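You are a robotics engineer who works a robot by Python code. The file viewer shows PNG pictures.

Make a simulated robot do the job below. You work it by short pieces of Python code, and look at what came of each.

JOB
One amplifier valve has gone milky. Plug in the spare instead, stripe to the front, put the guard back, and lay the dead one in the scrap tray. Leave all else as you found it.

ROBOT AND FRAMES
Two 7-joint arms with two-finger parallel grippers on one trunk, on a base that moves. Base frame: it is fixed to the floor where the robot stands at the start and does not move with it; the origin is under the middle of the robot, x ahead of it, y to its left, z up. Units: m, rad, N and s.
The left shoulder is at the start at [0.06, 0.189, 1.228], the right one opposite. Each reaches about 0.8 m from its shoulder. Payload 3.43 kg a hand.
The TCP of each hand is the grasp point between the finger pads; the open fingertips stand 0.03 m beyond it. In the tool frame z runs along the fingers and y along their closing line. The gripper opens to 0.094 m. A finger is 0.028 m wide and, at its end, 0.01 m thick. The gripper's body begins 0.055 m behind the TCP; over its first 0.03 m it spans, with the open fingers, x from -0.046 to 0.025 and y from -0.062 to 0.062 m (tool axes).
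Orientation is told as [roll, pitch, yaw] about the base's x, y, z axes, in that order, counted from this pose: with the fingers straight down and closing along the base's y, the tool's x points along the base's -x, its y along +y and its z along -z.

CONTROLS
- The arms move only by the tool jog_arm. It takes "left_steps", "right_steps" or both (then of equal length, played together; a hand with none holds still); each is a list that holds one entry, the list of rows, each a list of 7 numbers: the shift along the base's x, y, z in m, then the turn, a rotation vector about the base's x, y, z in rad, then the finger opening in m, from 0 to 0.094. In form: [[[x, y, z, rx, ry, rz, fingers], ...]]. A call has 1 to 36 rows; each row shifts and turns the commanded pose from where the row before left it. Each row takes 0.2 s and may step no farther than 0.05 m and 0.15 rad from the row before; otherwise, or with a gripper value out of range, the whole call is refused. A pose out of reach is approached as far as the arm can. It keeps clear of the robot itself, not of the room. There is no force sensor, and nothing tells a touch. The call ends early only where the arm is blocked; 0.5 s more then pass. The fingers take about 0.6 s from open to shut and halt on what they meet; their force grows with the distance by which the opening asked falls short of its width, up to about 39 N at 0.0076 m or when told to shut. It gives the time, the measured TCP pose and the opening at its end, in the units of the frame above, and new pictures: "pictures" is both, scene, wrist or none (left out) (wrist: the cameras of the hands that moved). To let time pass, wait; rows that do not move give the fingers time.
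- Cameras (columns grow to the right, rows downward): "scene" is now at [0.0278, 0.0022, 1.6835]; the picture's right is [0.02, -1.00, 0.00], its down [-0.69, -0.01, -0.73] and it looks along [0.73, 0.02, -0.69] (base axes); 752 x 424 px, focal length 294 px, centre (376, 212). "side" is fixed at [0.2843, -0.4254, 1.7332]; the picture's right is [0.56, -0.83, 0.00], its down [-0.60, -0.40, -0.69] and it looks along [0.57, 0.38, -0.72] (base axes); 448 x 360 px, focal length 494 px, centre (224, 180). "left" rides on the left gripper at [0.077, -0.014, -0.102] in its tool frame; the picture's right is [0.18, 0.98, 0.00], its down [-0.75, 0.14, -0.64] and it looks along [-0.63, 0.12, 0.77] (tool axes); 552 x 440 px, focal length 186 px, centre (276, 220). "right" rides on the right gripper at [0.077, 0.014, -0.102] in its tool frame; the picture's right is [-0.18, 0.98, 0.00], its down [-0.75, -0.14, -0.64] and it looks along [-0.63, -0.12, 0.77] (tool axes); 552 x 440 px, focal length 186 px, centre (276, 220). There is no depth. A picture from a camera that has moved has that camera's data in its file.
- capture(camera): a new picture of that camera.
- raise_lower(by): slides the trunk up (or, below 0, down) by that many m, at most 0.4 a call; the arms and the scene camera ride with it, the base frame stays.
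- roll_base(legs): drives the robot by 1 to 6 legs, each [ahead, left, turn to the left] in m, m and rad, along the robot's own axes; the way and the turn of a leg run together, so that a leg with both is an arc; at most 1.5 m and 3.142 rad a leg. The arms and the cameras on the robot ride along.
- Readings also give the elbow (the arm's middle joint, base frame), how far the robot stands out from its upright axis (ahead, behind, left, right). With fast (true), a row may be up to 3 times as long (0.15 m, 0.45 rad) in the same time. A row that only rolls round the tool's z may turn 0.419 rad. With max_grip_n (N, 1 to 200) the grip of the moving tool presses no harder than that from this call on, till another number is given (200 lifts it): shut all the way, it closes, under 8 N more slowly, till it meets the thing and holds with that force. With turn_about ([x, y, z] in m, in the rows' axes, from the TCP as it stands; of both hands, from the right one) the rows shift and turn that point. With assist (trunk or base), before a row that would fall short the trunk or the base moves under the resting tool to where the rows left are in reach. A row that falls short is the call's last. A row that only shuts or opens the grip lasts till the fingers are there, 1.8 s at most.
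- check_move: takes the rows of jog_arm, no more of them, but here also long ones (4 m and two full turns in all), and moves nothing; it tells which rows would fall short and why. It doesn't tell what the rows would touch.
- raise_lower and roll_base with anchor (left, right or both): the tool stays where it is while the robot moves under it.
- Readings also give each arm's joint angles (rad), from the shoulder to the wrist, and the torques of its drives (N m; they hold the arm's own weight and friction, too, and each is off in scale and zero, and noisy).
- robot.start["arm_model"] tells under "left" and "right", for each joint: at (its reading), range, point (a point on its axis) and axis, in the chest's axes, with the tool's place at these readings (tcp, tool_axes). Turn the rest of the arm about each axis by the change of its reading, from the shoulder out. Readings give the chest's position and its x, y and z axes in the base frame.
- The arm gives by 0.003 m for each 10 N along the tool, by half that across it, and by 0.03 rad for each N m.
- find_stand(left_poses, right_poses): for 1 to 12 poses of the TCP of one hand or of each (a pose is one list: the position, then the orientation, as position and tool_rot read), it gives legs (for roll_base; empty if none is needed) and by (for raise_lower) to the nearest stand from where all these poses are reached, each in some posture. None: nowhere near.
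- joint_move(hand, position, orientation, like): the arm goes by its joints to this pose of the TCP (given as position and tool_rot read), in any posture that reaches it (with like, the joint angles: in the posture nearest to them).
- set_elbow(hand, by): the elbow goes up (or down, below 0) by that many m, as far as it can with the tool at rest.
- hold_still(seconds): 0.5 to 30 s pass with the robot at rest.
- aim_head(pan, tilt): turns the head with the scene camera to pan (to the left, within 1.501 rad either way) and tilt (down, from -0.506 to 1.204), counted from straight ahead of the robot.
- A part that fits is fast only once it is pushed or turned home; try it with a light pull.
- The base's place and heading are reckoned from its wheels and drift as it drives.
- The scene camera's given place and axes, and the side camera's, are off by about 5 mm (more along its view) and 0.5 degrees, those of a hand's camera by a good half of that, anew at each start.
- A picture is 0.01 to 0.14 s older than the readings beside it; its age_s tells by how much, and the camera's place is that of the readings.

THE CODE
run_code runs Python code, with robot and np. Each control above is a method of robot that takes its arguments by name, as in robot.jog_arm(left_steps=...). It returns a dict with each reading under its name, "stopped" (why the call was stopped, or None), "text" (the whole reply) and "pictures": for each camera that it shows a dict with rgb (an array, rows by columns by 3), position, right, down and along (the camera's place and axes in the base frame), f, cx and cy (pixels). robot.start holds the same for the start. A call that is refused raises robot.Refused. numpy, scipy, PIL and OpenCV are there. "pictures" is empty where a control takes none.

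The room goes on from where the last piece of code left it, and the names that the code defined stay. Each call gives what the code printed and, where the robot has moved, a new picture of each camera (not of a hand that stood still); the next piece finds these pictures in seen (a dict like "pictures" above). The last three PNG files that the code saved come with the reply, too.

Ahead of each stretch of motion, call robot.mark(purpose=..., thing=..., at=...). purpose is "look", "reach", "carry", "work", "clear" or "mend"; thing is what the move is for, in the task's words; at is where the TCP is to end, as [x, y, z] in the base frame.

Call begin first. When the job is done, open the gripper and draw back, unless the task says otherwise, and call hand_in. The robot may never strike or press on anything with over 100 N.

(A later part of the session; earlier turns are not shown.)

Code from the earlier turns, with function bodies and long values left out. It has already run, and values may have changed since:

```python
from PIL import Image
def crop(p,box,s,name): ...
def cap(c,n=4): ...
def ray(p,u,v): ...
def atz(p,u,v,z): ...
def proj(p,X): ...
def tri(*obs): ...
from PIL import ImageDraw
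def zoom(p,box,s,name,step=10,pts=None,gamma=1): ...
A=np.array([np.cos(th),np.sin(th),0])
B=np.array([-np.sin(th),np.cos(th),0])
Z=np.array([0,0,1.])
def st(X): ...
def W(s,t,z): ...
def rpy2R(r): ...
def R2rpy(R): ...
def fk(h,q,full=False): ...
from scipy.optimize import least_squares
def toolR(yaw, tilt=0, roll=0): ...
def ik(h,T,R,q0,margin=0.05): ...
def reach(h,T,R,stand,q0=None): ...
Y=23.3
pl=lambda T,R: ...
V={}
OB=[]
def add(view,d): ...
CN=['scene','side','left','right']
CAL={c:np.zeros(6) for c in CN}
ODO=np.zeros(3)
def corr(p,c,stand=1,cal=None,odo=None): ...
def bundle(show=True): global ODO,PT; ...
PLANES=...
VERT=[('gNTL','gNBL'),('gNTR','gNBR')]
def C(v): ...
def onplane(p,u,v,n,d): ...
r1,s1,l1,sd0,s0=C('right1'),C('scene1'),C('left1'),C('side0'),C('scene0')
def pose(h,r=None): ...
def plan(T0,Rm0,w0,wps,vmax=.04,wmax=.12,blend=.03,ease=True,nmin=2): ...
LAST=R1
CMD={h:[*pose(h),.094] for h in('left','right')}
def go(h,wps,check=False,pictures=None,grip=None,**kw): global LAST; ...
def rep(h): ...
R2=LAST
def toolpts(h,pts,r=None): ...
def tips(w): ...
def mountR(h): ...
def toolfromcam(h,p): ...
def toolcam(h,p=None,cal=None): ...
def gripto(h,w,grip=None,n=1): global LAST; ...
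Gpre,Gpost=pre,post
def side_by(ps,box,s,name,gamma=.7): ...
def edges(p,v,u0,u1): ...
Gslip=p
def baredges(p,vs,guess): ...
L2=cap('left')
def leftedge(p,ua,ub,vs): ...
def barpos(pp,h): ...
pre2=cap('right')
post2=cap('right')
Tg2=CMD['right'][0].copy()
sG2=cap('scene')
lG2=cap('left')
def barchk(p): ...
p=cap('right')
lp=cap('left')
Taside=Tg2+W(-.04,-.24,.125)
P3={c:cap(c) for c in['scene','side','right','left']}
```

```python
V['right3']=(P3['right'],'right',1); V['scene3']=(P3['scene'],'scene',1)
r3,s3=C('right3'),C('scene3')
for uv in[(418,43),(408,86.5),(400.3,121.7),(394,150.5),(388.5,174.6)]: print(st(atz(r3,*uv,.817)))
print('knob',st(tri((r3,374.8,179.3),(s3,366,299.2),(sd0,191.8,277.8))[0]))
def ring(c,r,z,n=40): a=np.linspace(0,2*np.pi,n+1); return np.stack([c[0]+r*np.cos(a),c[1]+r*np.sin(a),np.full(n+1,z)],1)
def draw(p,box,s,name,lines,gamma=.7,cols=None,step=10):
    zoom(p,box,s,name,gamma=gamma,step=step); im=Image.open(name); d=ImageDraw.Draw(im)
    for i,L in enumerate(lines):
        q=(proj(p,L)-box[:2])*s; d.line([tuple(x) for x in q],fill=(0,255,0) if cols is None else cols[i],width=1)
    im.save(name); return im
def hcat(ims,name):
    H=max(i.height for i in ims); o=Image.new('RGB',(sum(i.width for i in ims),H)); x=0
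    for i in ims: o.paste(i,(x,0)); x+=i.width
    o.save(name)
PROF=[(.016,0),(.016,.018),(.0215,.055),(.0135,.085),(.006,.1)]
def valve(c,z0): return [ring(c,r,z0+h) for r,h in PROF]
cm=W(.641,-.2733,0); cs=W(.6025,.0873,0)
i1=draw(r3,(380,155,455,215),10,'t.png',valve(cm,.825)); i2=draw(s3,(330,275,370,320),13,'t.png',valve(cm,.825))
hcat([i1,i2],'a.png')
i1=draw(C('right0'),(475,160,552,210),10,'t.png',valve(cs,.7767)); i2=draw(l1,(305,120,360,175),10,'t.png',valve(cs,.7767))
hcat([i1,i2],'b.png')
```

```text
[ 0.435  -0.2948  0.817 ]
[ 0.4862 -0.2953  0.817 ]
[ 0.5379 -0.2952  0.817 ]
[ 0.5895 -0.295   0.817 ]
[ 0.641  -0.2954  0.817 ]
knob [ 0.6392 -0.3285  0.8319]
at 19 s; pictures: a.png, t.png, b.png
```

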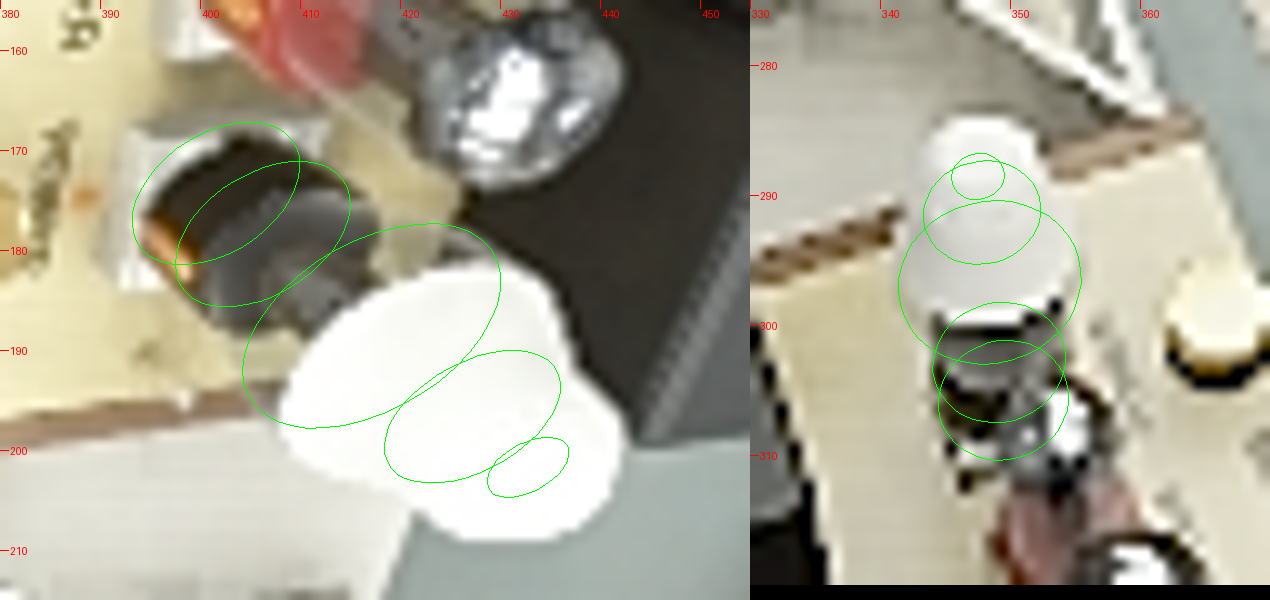

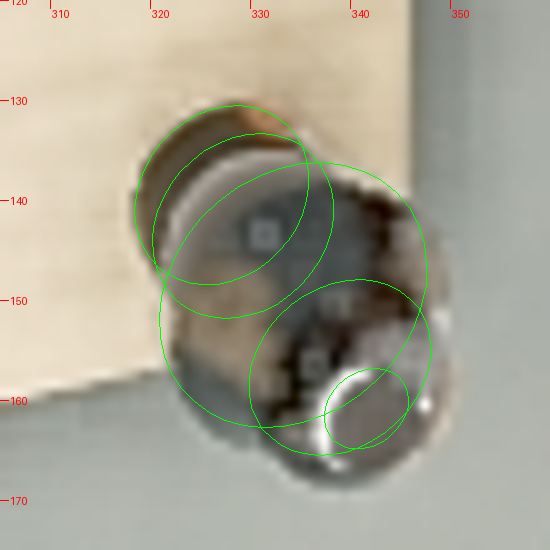

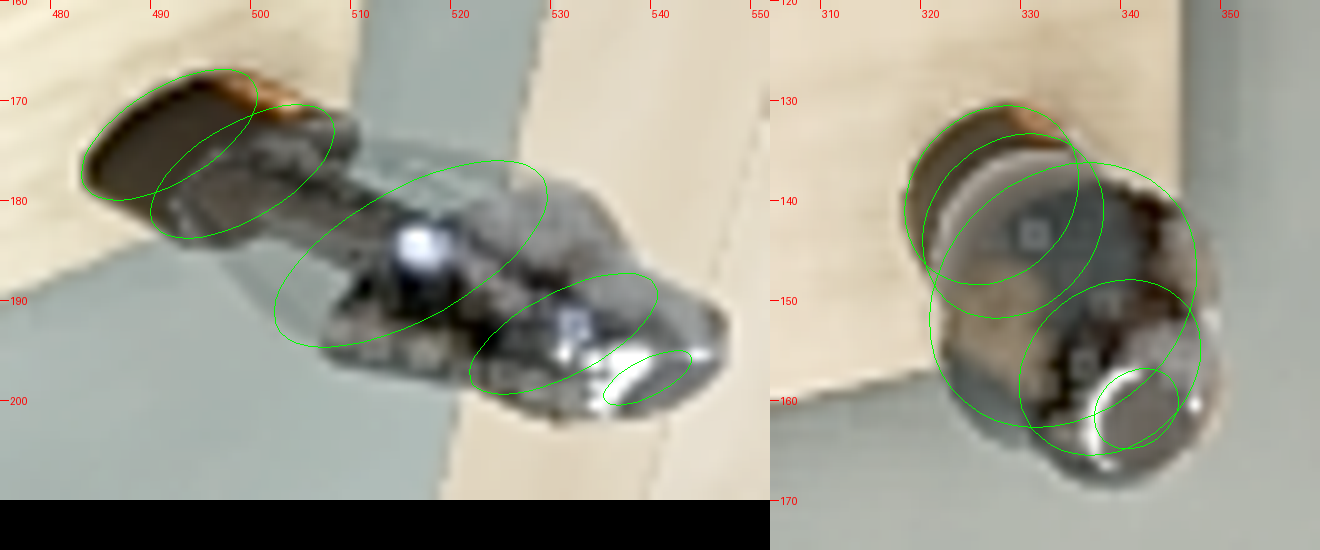

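```python
PROF=[(.0158,0),(.0158,.022),(.0215,.058),(.0205,.066),(.0142,.085),(.013,.096),(.006,.102)]
Tl=(pose('left')[0]+toolfromcam('left',P3['left'])[0]+pose('left',R2)[0])/3
CMD['left']=[Tl,toolR(np.degrees(.003)),.094]
go('left',[(cm+.975*Z,toolR(Y),.064)],check=True)
robot.mark(purpose="reach",thing="milky valve",at=list(map(float,cm+.884*Z)))
go('left',[(W(.63,-.24,1.0),toolR(Y-2),.066),(cm+.972*Z,toolR(Y),.064)],vmax=.04)
p=cap('left'); V['left4']=(p,'left',1); l4=C('left4'); print(st(toolfromcam('left',p)[0]))
draw(l4,(220,110,340,250),9,'a.png',valve(cm,.829)+[toolpts('left',[[.014,y,0],[.014,y,.03],[-.014,y,.03],[-.014,y,0]]) for y in(-.032,.032)])
```

```text
9 rows every row is in reach
left t 22.2 stopped None st [ 0.6406 -0.2712  0.9727] err mm [-0.4  2.1  0.7] rot err deg [-0.03  0.36 -0.21] w 0.0641 q [-0.218, 0.759, 0.365, 1.408, 0.002, 0.613, 0.62] tq [0.1, -14.8, -9.77, -2.38, -0.08, 0.11, 0.21]
[ 0.6406 -0.2726  0.9722]
at 22 s; pictures: scene, left, side, a.png
```

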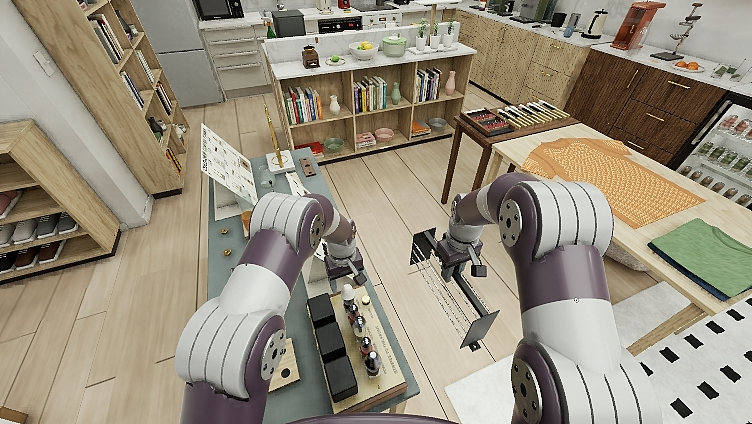

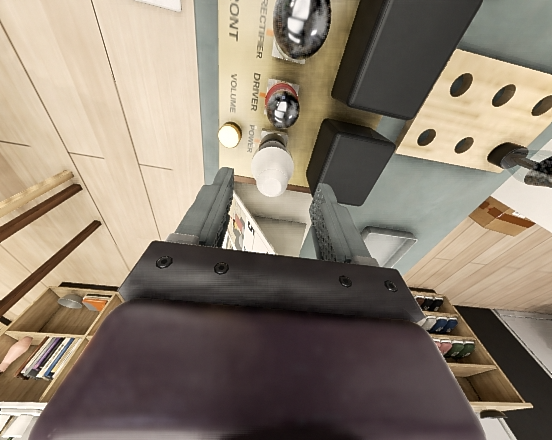

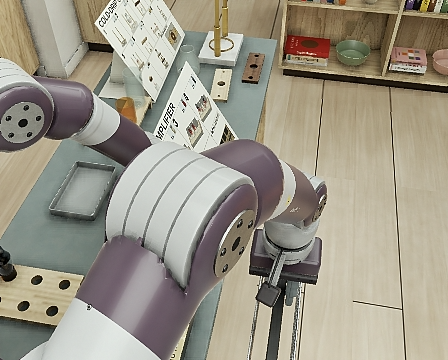

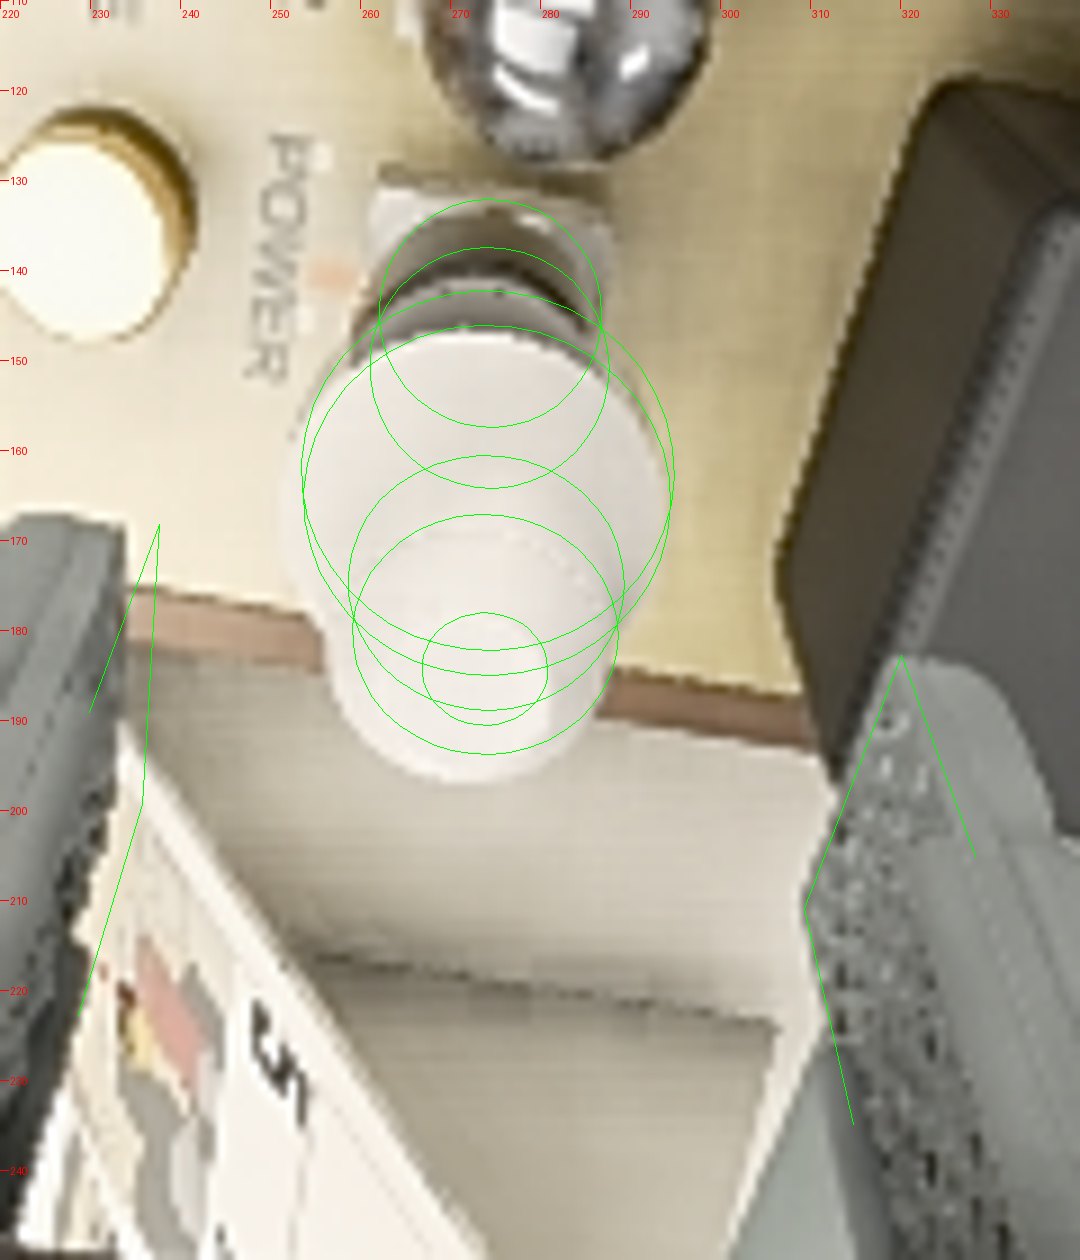

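```python
from scipy.ndimage import map_coordinates,label as cclabel
def rect(p,c,z,half,res=.0004):
    g=np.arange(-half,half+res/2,res); SS,TT=np.meshgrid(g,g,indexing='ij')
    X=np.r_[c[:2],z]+SS[...,None]*A+TT[...,None]*B; uv=proj(p,X)
    im=np.stack([map_coordinates(p['rgb'][...,k].astype(float),[uv[...,1]-.5,uv[...,0]-.5],order=1,cval=-1) for k in range(3)],-1)
    return im,X
def hole(p,c):
    im,X=rect(p,c,c[2],.02); g=im.mean(2); n=len(g)
    if g.min()<0: return None
    rr=np.hypot(*(np.mgrid[:n,:n]-n//2))*.0004
    wood=np.median(g[(rr>.016)&(rr<.02)]); 
    if wood<150 or np.percentile(g[(rr>.017)&(rr<.02)],3)<.8*wood: return None
    m=g<.62*wood; lb,_=cclabel(m); k=lb[n//2,n//2]
    if k==0: return None
    m=lb==k; d=2*np.sqrt(m.sum()/np.pi)*.0004
    return proj(p,X[m].mean(0)),d
V['right_pre']=(Gpre,'right',1);V['right_slip']=(Gslip,'right',1);V['right_pre2']=(pre2,'right',1);V['left_L2']=(L2,'left',1)
HN=['N1','N2','N3','F2','F3']
def addholes(v):
    global OB
    for k in HN:
        h=hole(C(v),PT[k])
        if h is not None and .019<h[1]<.028:
            OB=[o for o in OB if not(o[0]==k and o[1]==v)]+[(k,v,*h[0])]; print(v,k,h[0].round(1),round(h[1],4),end='; ')
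for v in V: addholes(v)
print()
zoom(C('left0'),(190,150,360,260),7,'a.png',gamma=.7)
zoom(l4,(205,50,330,215),8,'b.png',gamma=1.3)
```

```text
scene0 N1 [286.7 324.6] 0.0247; scene0 N2 [306.9 317.3] 0.0247; scene0 N3 [326.5 310. ] 0.0243; scene0 F2 [302.6 300.4] 0.0247; scene0 F3 [321.3 293.8] 0.0245; side0 N2 [ 23.6 306.1] 0.0247; side0 N3 [ 52.3 311. ] 0.0248; side0 F2 [ 36.9 280.1] 0.0249; side0 F3 [ 64.5 284.7] 0.0248; left0 N1 [324.9 101.4] 0.0247; left0 N2 [286.1 111.6] 0.0246; left0 N3 [249.4 121.1] 0.0245; left0 F2 [292.5 149.4] 0.0244; left0 F3 [259.8 156.9] 0.0243; right0 N1 [493.4 149.4] 0.0241; right0 N2 [456.3 166.2] 0.024; right0 N3 [423.4 181.2] 0.0242; right0 F2 [457.7 187.8] 0.0238; right0 F3 [427.  200.6] 0.0237; scene1 N1 [237.2 393. ] 0.025; scene1 N2 [262.1 382.8] 0.0248; scene1 N3 [285.8 373. ] 0.0251; scene1 F2 [259.3 359.8] 0.0247; scene1 F3 [281.9 351. ] 0.0246; left1 N1 [325.   99.3] 0.0248; left1 N2 [285.8 109.6] 0.0247; left1 N3 [248.9 119.2] 0.0247; left1 F2 [292.4 147.8] 0.0245; left1 F3 [259.4 155.5] 0.0248; right1 N3 [519.8  66.2] 0.0247; right1 F3 [515.1 105.1] 0.0246; right2 N2 [474.8  88.6] 0.0246; right2 N3 [426.2  98.8] 0.0247; right2 F2 [456.1 135.4] 0.0245; right2 F3 [414.1 143.3] 0.0245; scene3 N1 [237.2 393. ] 0.0251; scene3 N2 [262.1 382.8] 0.0248; scene3 N3 [285.8 373. ] 0.025; scene3 F2 [259.3 359.8] 0.0248; scene3 F3 [281.9 351. ] 0.0247; left4 N2 [503.6  96. ] 0.0248; left4 N3 [461.1  85.4] 0.0248; left4 F2 [463.9 145.5] 0.0245; left4 F3 [426.4 137.8] 0.0247; right_pre N2 [502.1  90.8] 0.0246; right_pre N3 [447.  101.8] 0.0248; right_pre F2 [477.2 142.5] 0.0247; right_pre F3 [430.6 150.4] 0.0247; right_slip N2 [484.8  85.7] 0.0246; right_slip N3 [433.9  96.2] 0.0248; right_slip F2 [463.8 134.6] 0.0245; right_slip F3 [420.3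 142.4] 0.0246; right_pre2 N2 [512.5  90.1] 0.0248; right_pre2 N3 [454.1 101.8] 0.0249; right_pre2 F2 [485. 144.] 0.0247; right_pre2 F3 [436.  152.4] 0.0248; left_L2 N1 [324.4  99.5] 0.0246; left_L2 N2 [285.1 109.8] 0.0247; left_L2 N3 [248.2 119.3] 0.0247; left_L2 F2 [291.7 148.1] 0.0246; left_L2 F3 [258.9 155.7] 0.0246;
at 22 s; pictures: a.png, b.png
```

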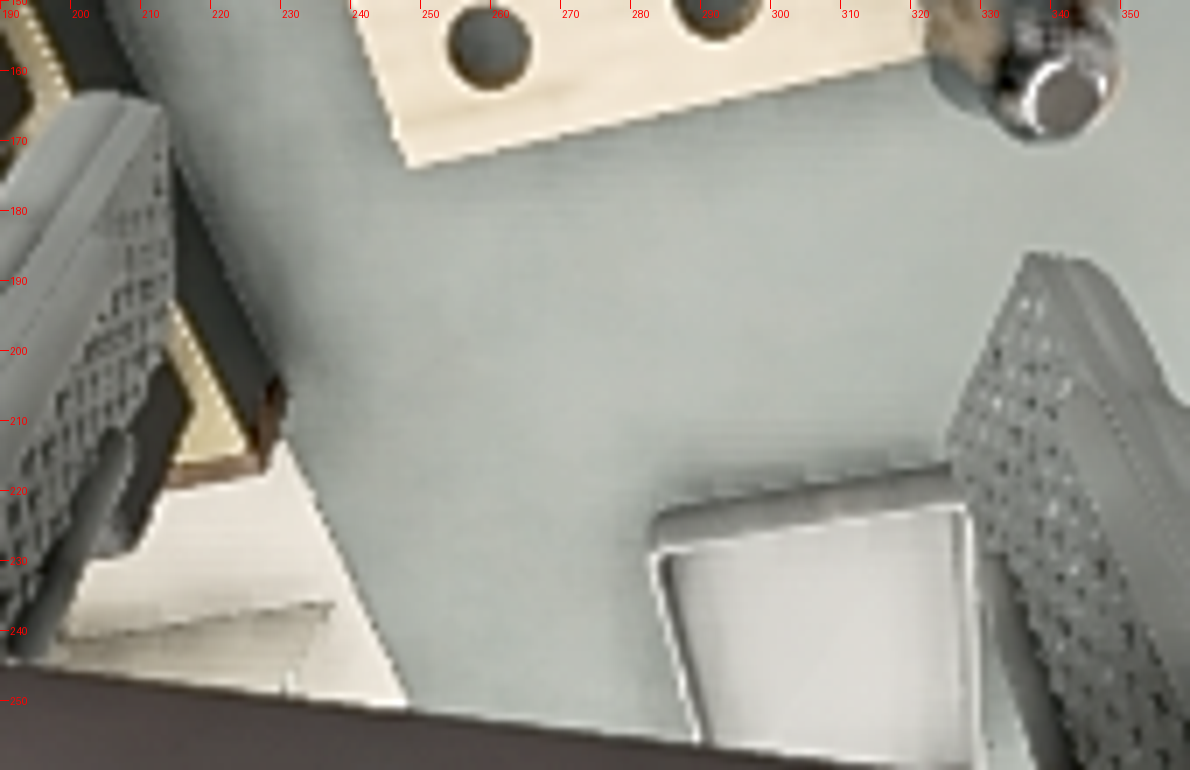

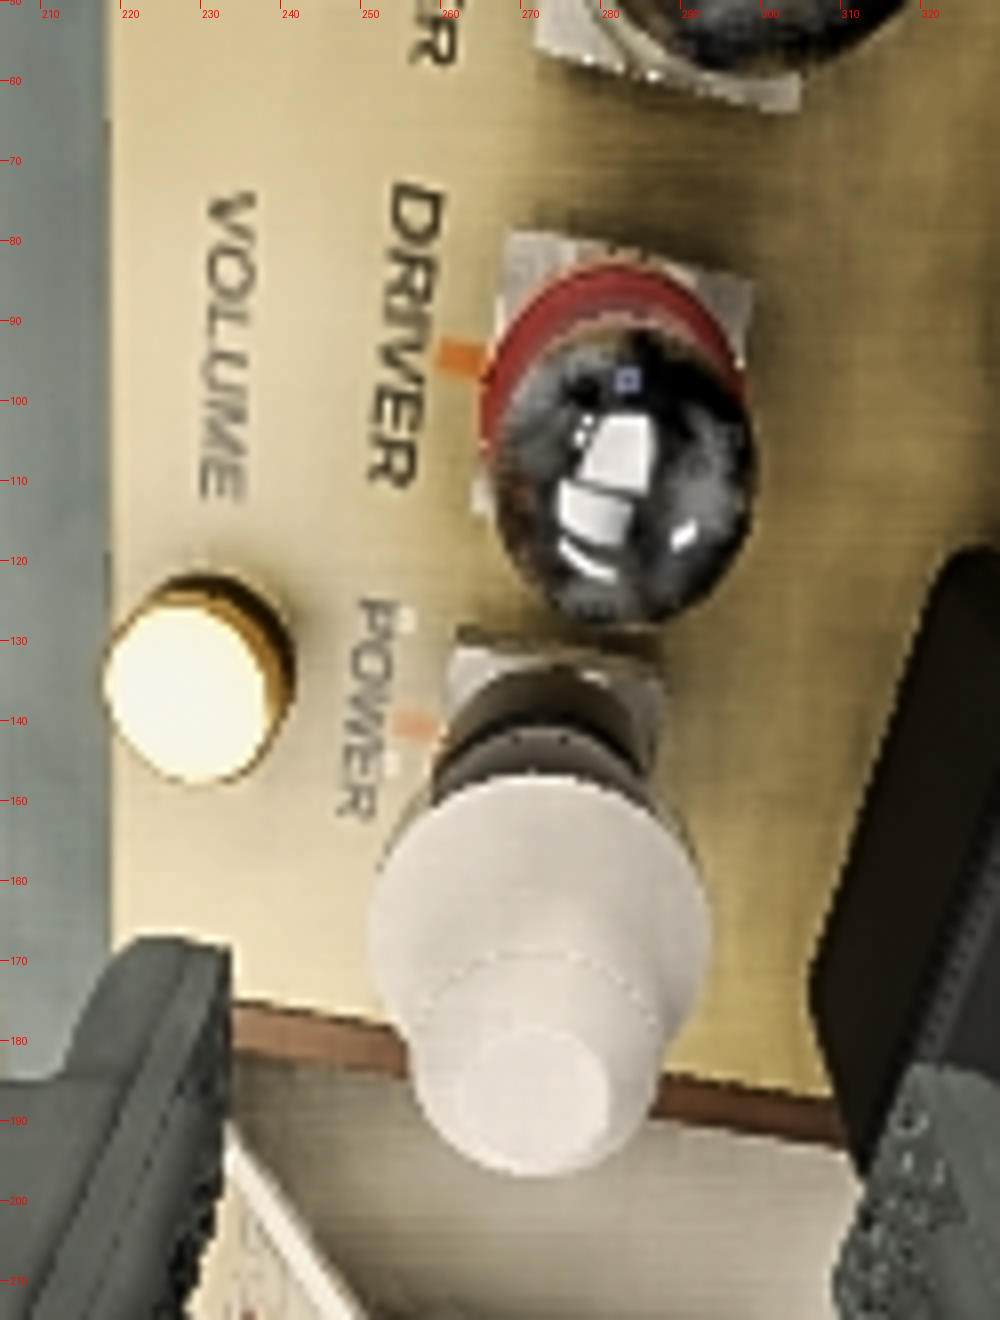

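```python
add('left4',dict(knob=(228.3,136.7))); add('right3',dict(knob=(375.2,179.7))); add('scene3',dict(knob=(366,298.9))); add('side0',dict(knob=(191.8,277.8)))
FT=[('left',.094,1,-1,213.3,165.5),('left',.094,1,1,336.3,186.2),('left',.094,-1,1,324.7,214),('left',.064,1,-1,233.8,168.3),('left',.064,1,1,318.3,182.9),('left',.064,-1,1,309,211.5),
('right',.094,1,-1,215.4,184),('right',.094,1,1,339.3,162.3),('right',.094,-1,-1,228,211.6),('right',.094,-1,1,337.5,194.5),('right',.0398,1,-1,248.7,179),('right',.0398,1,1,302.6,168.8),('right',.0398,-1,-1,257.2,207.5)]
NZ={}
def bundle2(show=True):
    global ODO,PT,FG
    names=sorted({o[0] for o in OB}); names=[n for n in names if sum(o[0]==n for o in OB)>1]
    X0=np.array([tri(*[(corr(*V[v]),u,w) for k,v,u,w in OB if k==n])[0] for n in names])
    vn=[v for v in V if any(o[1]==v for o in OB)]; nv=len(vn)
    byv={v:([names.index(o[0]) for o in OB if o[1]==v and o[0] in names],np.array([o[2:] for o in OB if o[1]==v and o[0] in names])) for v in vn}
    def f(x,ret=False):
        cal={c:x[6*i:6*i+6] for i,c in enumerate(CN)}; odo=x[24:27]; fg=x[27:30]
        nz=x[30:30+6*nv].reshape(-1,6); XX=x[30+6*nv:].reshape(-1,3); X=dict(zip(names,XX))
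        res={v:proj(corr(V[v][0],V[v][1],V[v][2],cal[V[v][1]]+nz[i],odo),XX[byv[v][0]])-byv[v][1] for i,v in enumerate(vn)}
        tcs={h:toolcam(h,None,cal[h]) for h in('left','right')}
        ft=np.array([proj(tcs[h],[sx*(.014+fg[0]),sy*(w/2+fg[1]),.03+fg[2]])-[u,v] for h,w,sx,sy,u,v in FT])
        if ret: return cal,odo,X,res,ft,fg,nz
        pr=[cal[c]/np.r_[[.004]*3,[.007]*3]/(1 if c in('scene','side') else .6) for c in CN]+[odo/[.005,.005,.005],(nz/np.r_[[.0007]*3,[.0018]*3]).ravel(),fg/[.0005,.002,.0007],ft.ravel()/.5]
        for grp in PLANES:
            g=[X[k][2] for k in grp if k in X]; pr.append((np.array(g)-np.mean(g))/.0002)
        for a,b in VERT:
            if a in X and b in X: pr.append((X[a]-X[b])[:2]/.0004)
        return np.concatenate([np.concatenate([r.ravel() for r in res.values()])/.3]+pr)
    x0=np.r_[np.concatenate([CAL[c] for c in CN]),ODO,np.zeros(3+6*nv),X0.ravel()]
    s=least_squares(f,x0,loss='soft_l1',f_scale=2,x_scale=.002,max_nfev=15)
    cal,ODO,PT,res,ft,FG,nz=f(s.x,True); CAL.update(cal); NZ.update(dict(zip(vn,nz)))
    if show:
        for c in CN: print(c,(CAL[c][:3]*1000).round(1),np.degrees(CAL[c][3:]).round(2))
        print('odo',ODO.round(4),'fg',FG.round(4),'ft',ft.round(1).tolist())
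        for v in vn: print(v,np.abs(res[v]).max().round(1),(NZ[v][:3]*1000).round(1),np.degrees(NZ[v][3:]).round(2))
        for k in PT: print(k,st(PT[k]),end='; ')
def C(v): return corr(V[v][0],V[v][1],V[v][2],CAL[V[v][1]]+NZ.get(v,0))
bundle2()
l4,r3,s3=C('left4'),C('right3'),C('scene3')
print()
for z in(.925,.931,.937): print(z,st(atz(l4,272.5,186.3,z)))
tl=toolcam('left')
for z in(.036,.041,.046): print(z,onplane(tl,272.5,186.3,Z,z).round(4))
```

```text
scene [ 2.6 -1.9 -3.3] [0.04 0.38 0.19]
side [-1.   3.6 -2.7] [ 0.08 -0.04 -0.12]
left [ 1.1 -1.9  0.5] [-0.06 -0.05  0.1 ]
right [-1.4  0.4 -0. ] [0.05 0.02 0.04]
odo [-0.0013  0.0013  0.0017] fg [ 0.0001  0.0011 -0.    ] ft [[-0.3, -0.3], [0.6, 0.1], [-0.2, -0.3], [-0.1, 0.4], [0.5, 0.3], [-0.7, -0.2], [0.3, 0.1], [-0.3, 0.2], [-0.0, 0.1], [0.5, 0.2], [-0.2, -0.7], [-0.4, 0.2], [0.2, -0.3]]
scene0 0.4 [ 0.1 -0.1 -0. ] [0.01 0.01 0.01]
side0 0.4 [-0.   0.1 -0.1] [ 0.01 -0.   -0.01]
left0 0.5 [-0.1  0.3 -0.1] [-0.02 -0.   -0.04]
right0 2.0 [ 0.2  0.3 -0.7] [-0.07 -0.03 -0.05]
scene1 1.1 [-0.   0.  -0.1] [-0.01  0.01 -0.01]
left1 0.2 [ 0.1 -0.1  0.4] [-0.02 -0.02  0.05]
right1 0.3 [-0.   0.   0.7] [0.04 0.   0.05]
right2 0.1 [0.1 0.3 0. ] [-0.03  0.02  0.03]
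right3 0.2 [ 0.3  0.5 -0.1] [-0.07  0.05  0.04]
scene3 0.1 [ 0. -0.  0.] [0.   0.01 0.01]
left4 0.1 [ 0.5 -0.2  0.1] [0.01 0.03 0.03]
right_pre 0.2 [-0.4 -0.4 -0.2] [ 0.06 -0.01 -0.05]
right_slip 0.1 [-0.  -0.4 -0.4] [ 0.07  0.04 -0.03]
right_pre2 0.1 [-0.2  0.   0.4] [-0.01 -0.06 -0.  ]
left_L2 0.1 [-0.1 -0.1  0.1] [ 0.    0.01 -0.03]
F2 [0.6035 0.0221 0.7753]; F3 [ 0.6039 -0.0437  0.7754]; FR [ 0.6344 -0.0777  0.7752]; N1 [0.5373 0.0876 0.7753]; N2 [0.5377 0.0217 0.7752]; N3 [ 0.538  -0.0441  0.7753]; NL [0.5068 0.1213 0.7753]; NR [ 0.5082 -0.0789  0.7752]; gFTL [ 0.6737 -0.2388  0.9588]; gFTR [ 0.6743 -0.31    0.9588]; gNBL [ 0.4017 -0.2382  0.817 ]; gNBR [ 0.4014 -0.3084  0.817 ]; gNTL [ 0.4015 -0.2381  0.9589]; gNTR [ 0.4011 -0.3084  0.9587]; knob [ 0.6383 -0.3294  0.8337]; tFL [0.9741 0.0799 0.7835]; tFR [ 0.9743 -0.0352  0.7835]; tNL [0.7994 0.0797 0.7835]; tNR [ 0.798  -0.0363  0.7835]; 
0.925 [ 0.6449 -0.2727  0.925 ]
0.931 [ 0.6416 -0.2733  0.931 ]
0.937 [ 0.6382 -0.2738  0.937 ]
0.036 [ 0.0013 -0.0017  0.036 ]
0.041 [-0.0015 -0.0013  0.041 ]
0.046 [-0.0043 -0.0008  0.046 ]
at 22 s; pictures: none, as the robot has not moved
```

```python
Tv=CMD['left'][0]+W(.001,-.001,-.088)
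go('left',[(Tv,toolR(Y),.060)],vmax=.03)
Vpre=cap('left'); print(st(toolfromcam('left',Vpre)[0]))
def valve_tool(x,y,zb): return [ring([x,y],r,zb-h) for r,h in PROF]
draw(toolcam('left',Vpre),(215,120,345,260),8,'a.png',valve_tool(0,0,.055),gamma=1.1)
rp=corr(cap('right'),'right'); zoom(rp,(370,120,500,240),8,'b.png')
```

```text
left t 23.9 stopped None st [ 0.6404 -0.2752  0.8856] err mm [-1.6 -0.9  1.6] rot err deg [-0.25  0.14 -0.04] w 0.0604 q [-0.222, 0.976, 0.398, 1.276, 0.01, 0.49, 0.614] tq [0.06, -15.61, -9.63, -2.04, -0.08, -0.01, 0.19]
[ 0.6412 -0.2761  0.8843]
at 24 s; pictures: scene, left, side, a.png, b.png
```

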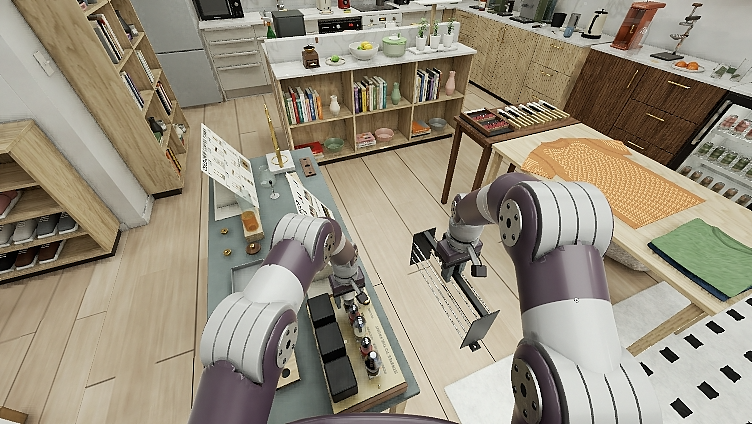

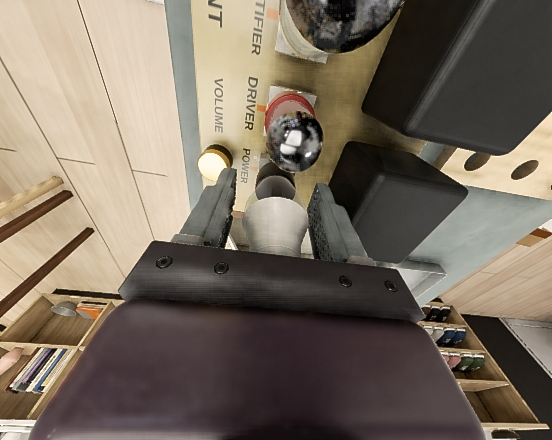

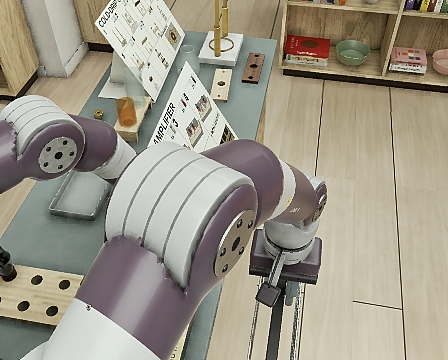

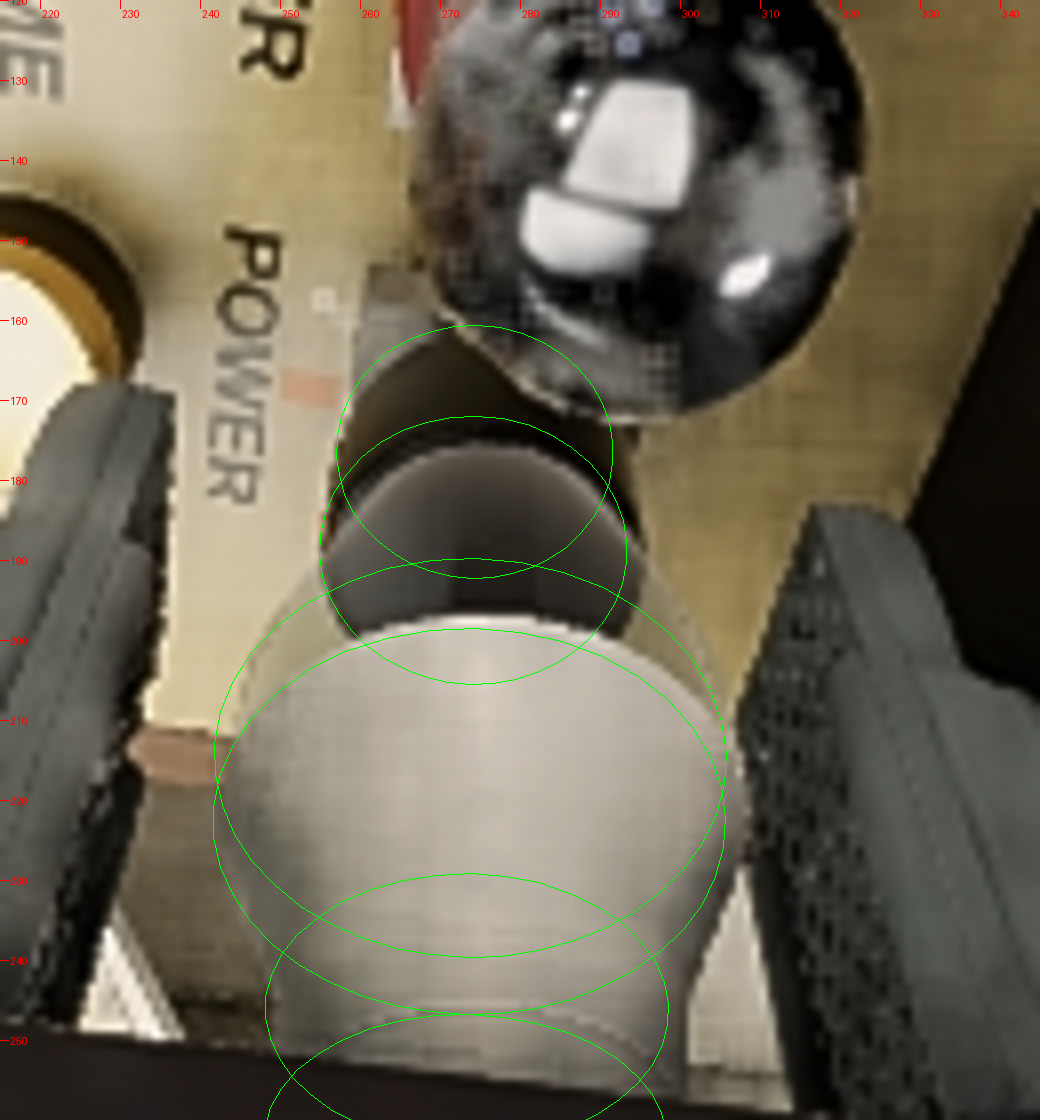

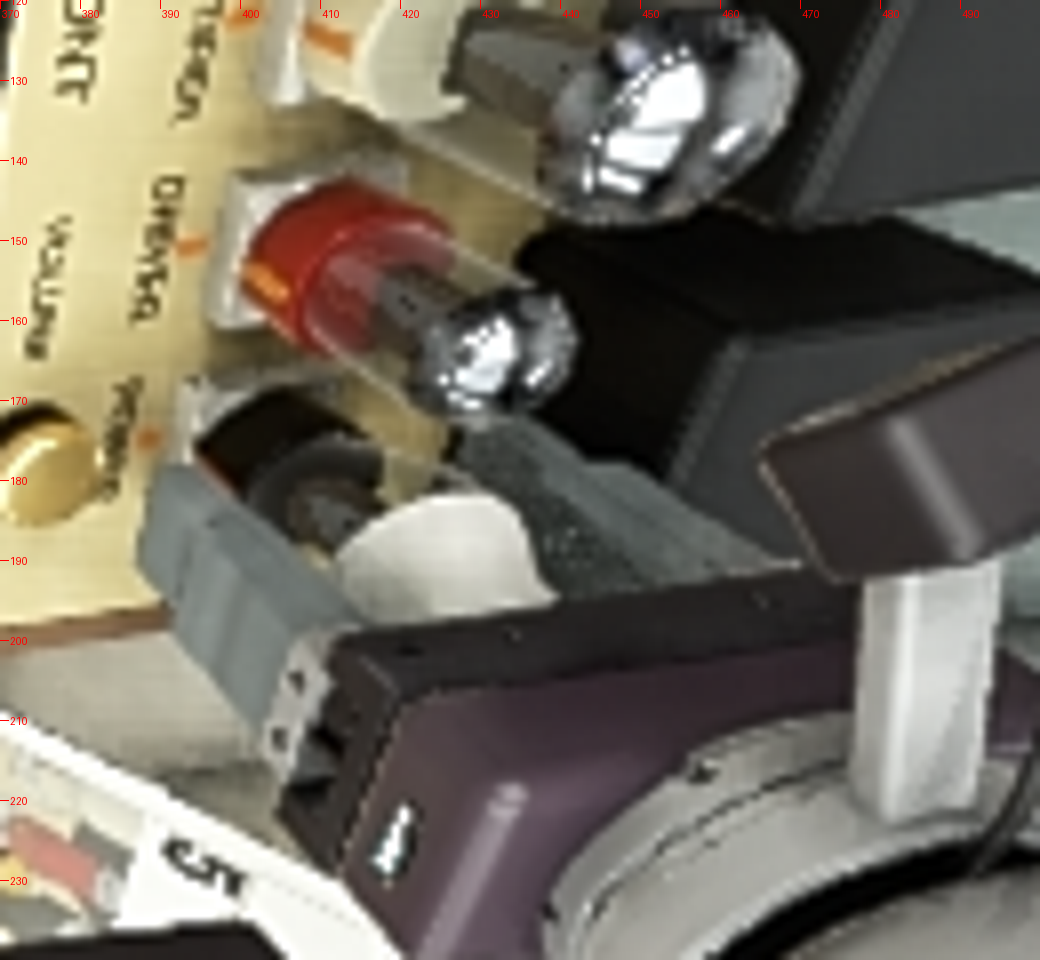

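```python
Tv=Tv+W(0,.0008,0)
d=Tv-CMD['left'][0]
LAST=robot.jog_arm(left_steps=[[[*map(float,d),0,0,0,.052],[0,0,0,0,0,0,0.0]]],max_grip_n=25); CMD['left']=[Tv,toolR(Y),0.]; rep('left')
Vpost=cap('left'); RV=LAST; Rpost=cap('right'); print(st(toolfromcam('left',Vpost)[0]),R2rpy(toolfromcam('left',Vpost)[1]))
robot.mark(purpose="work",thing="milky valve",at=list(map(float,Tv+.04*Z)))
go('left',[(Tv+.009*Z,toolR(Y),0)],vmax=.004)
p=cap('left'); print(st(toolfromcam('left',p)[0]))
side_by([Vpre,Vpost,p],(230,130,325,255),5,'a.png',.9)
side_by([Rpost,cap('right')],(375,150,445,215),10,'b.png',.7)
```

```text
left t 25.2 stopped None st [ 0.6418 -0.2738  0.8856] err mm [-0.2 -0.3  1.6] rot err deg [-0.31 -0.01 -0.04] w 0.0436 q [-0.218, 0.972, 0.401, 1.279, 0.012, 0.485, 0.611] tq [0.98, -15.2, -9.33, -1.96, -0.24, 0.01, 0.14]
[ 0.641  -0.2738  0.8864] [-0.00349018  0.00312236  0.40515986]
left t 26.4 stopped None st [ 0.6415 -0.273   0.8944] err mm [-0.5  0.5  1.4] rot err deg [-0.12  0.14 -0.1 ] w 0.0436 q [-0.22, 0.955, 0.396, 1.29, 0.005, 0.503, 0.618] tq [-0.66, -15.97, -11.36, -3.46, -0.11, -0.4, 0.18]
[ 0.6407 -0.2741  0.8936]
at 26 s; pictures: scene, left, side, a.png, b.png
```

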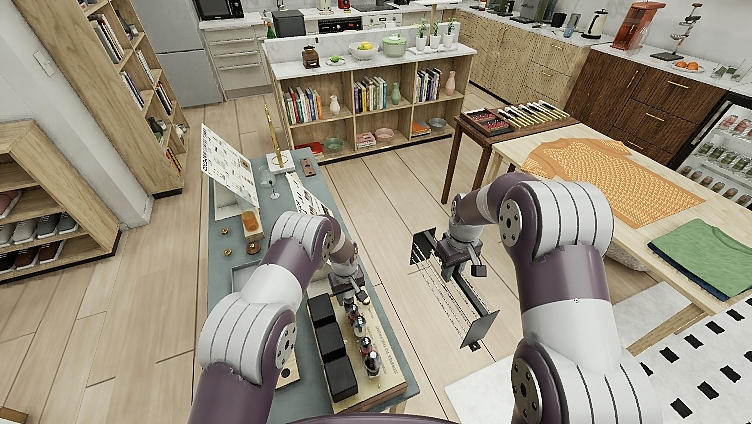

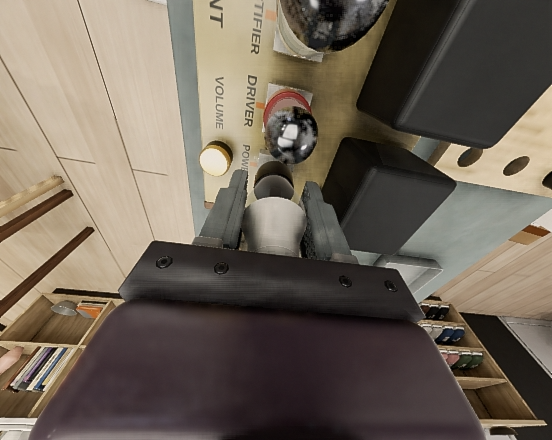

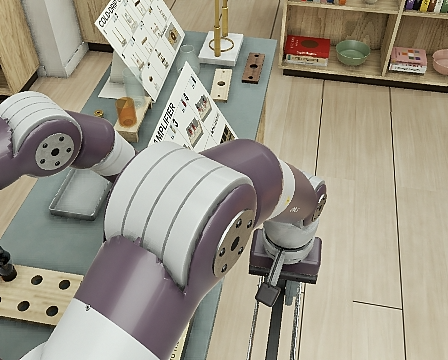

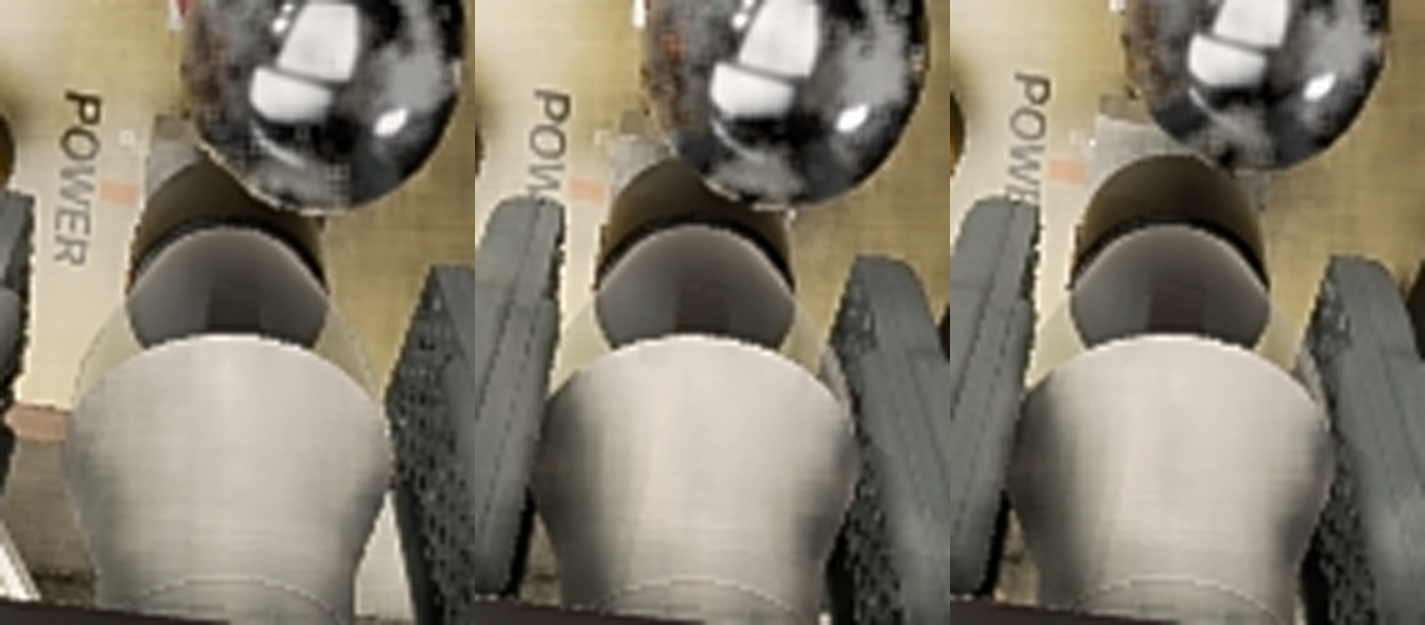

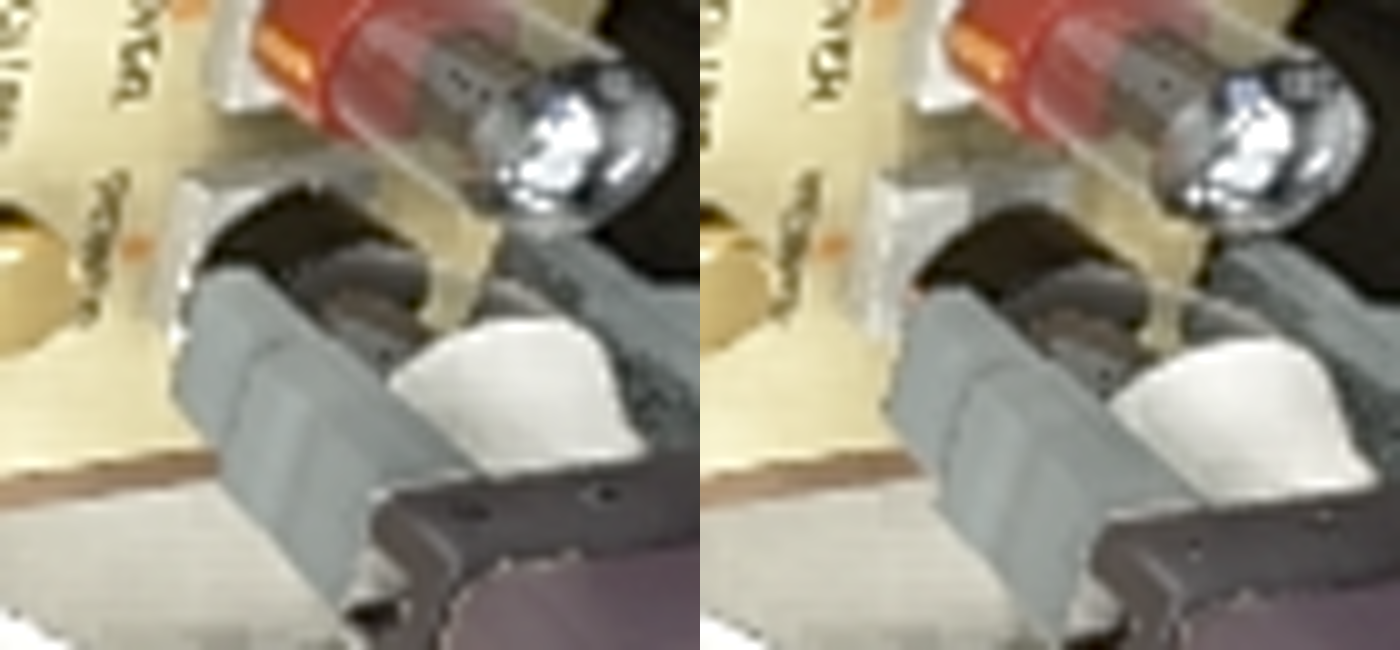

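```python
V9=p
robot.mark(purpose="carry",thing="milky valve",at=list(map(float,W(.604,-.0437,.8315))))
go('left',[(Tv+.10*Z,toolR(Y),0)],vmax=.025)
Vup=cap('left',6); Rup=cap('right',6); Sup=cap('scene'); print(st(toolfromcam('left',Vup)[0]))
zoom(Vup,(235,100,315,205),12,'a.png',gamma=1)
zoom(Rup,(375,150,500,260),9,'b.png',gamma=.7)
zoom(Sup,(325,255,380,320),14,'c.png',gamma=.7)
```

```text
left t 28.1 stopped None st [ 0.6422 -0.2721  0.9851] err mm [0.2 1.4 1.1] rot err deg [-0.23  0.09  0.02] w 0.0434 q [-0.216, 0.731, 0.363, 1.41, 0.007, 0.635, 0.614] tq [-0.42, -14.26, -10.58, -2.99, -0.15, 0.16, 0.2]
[ 0.6418 -0.2739  0.9849]
at 28 s; pictures: scene, left, side, a.png, b.png, c.png
```

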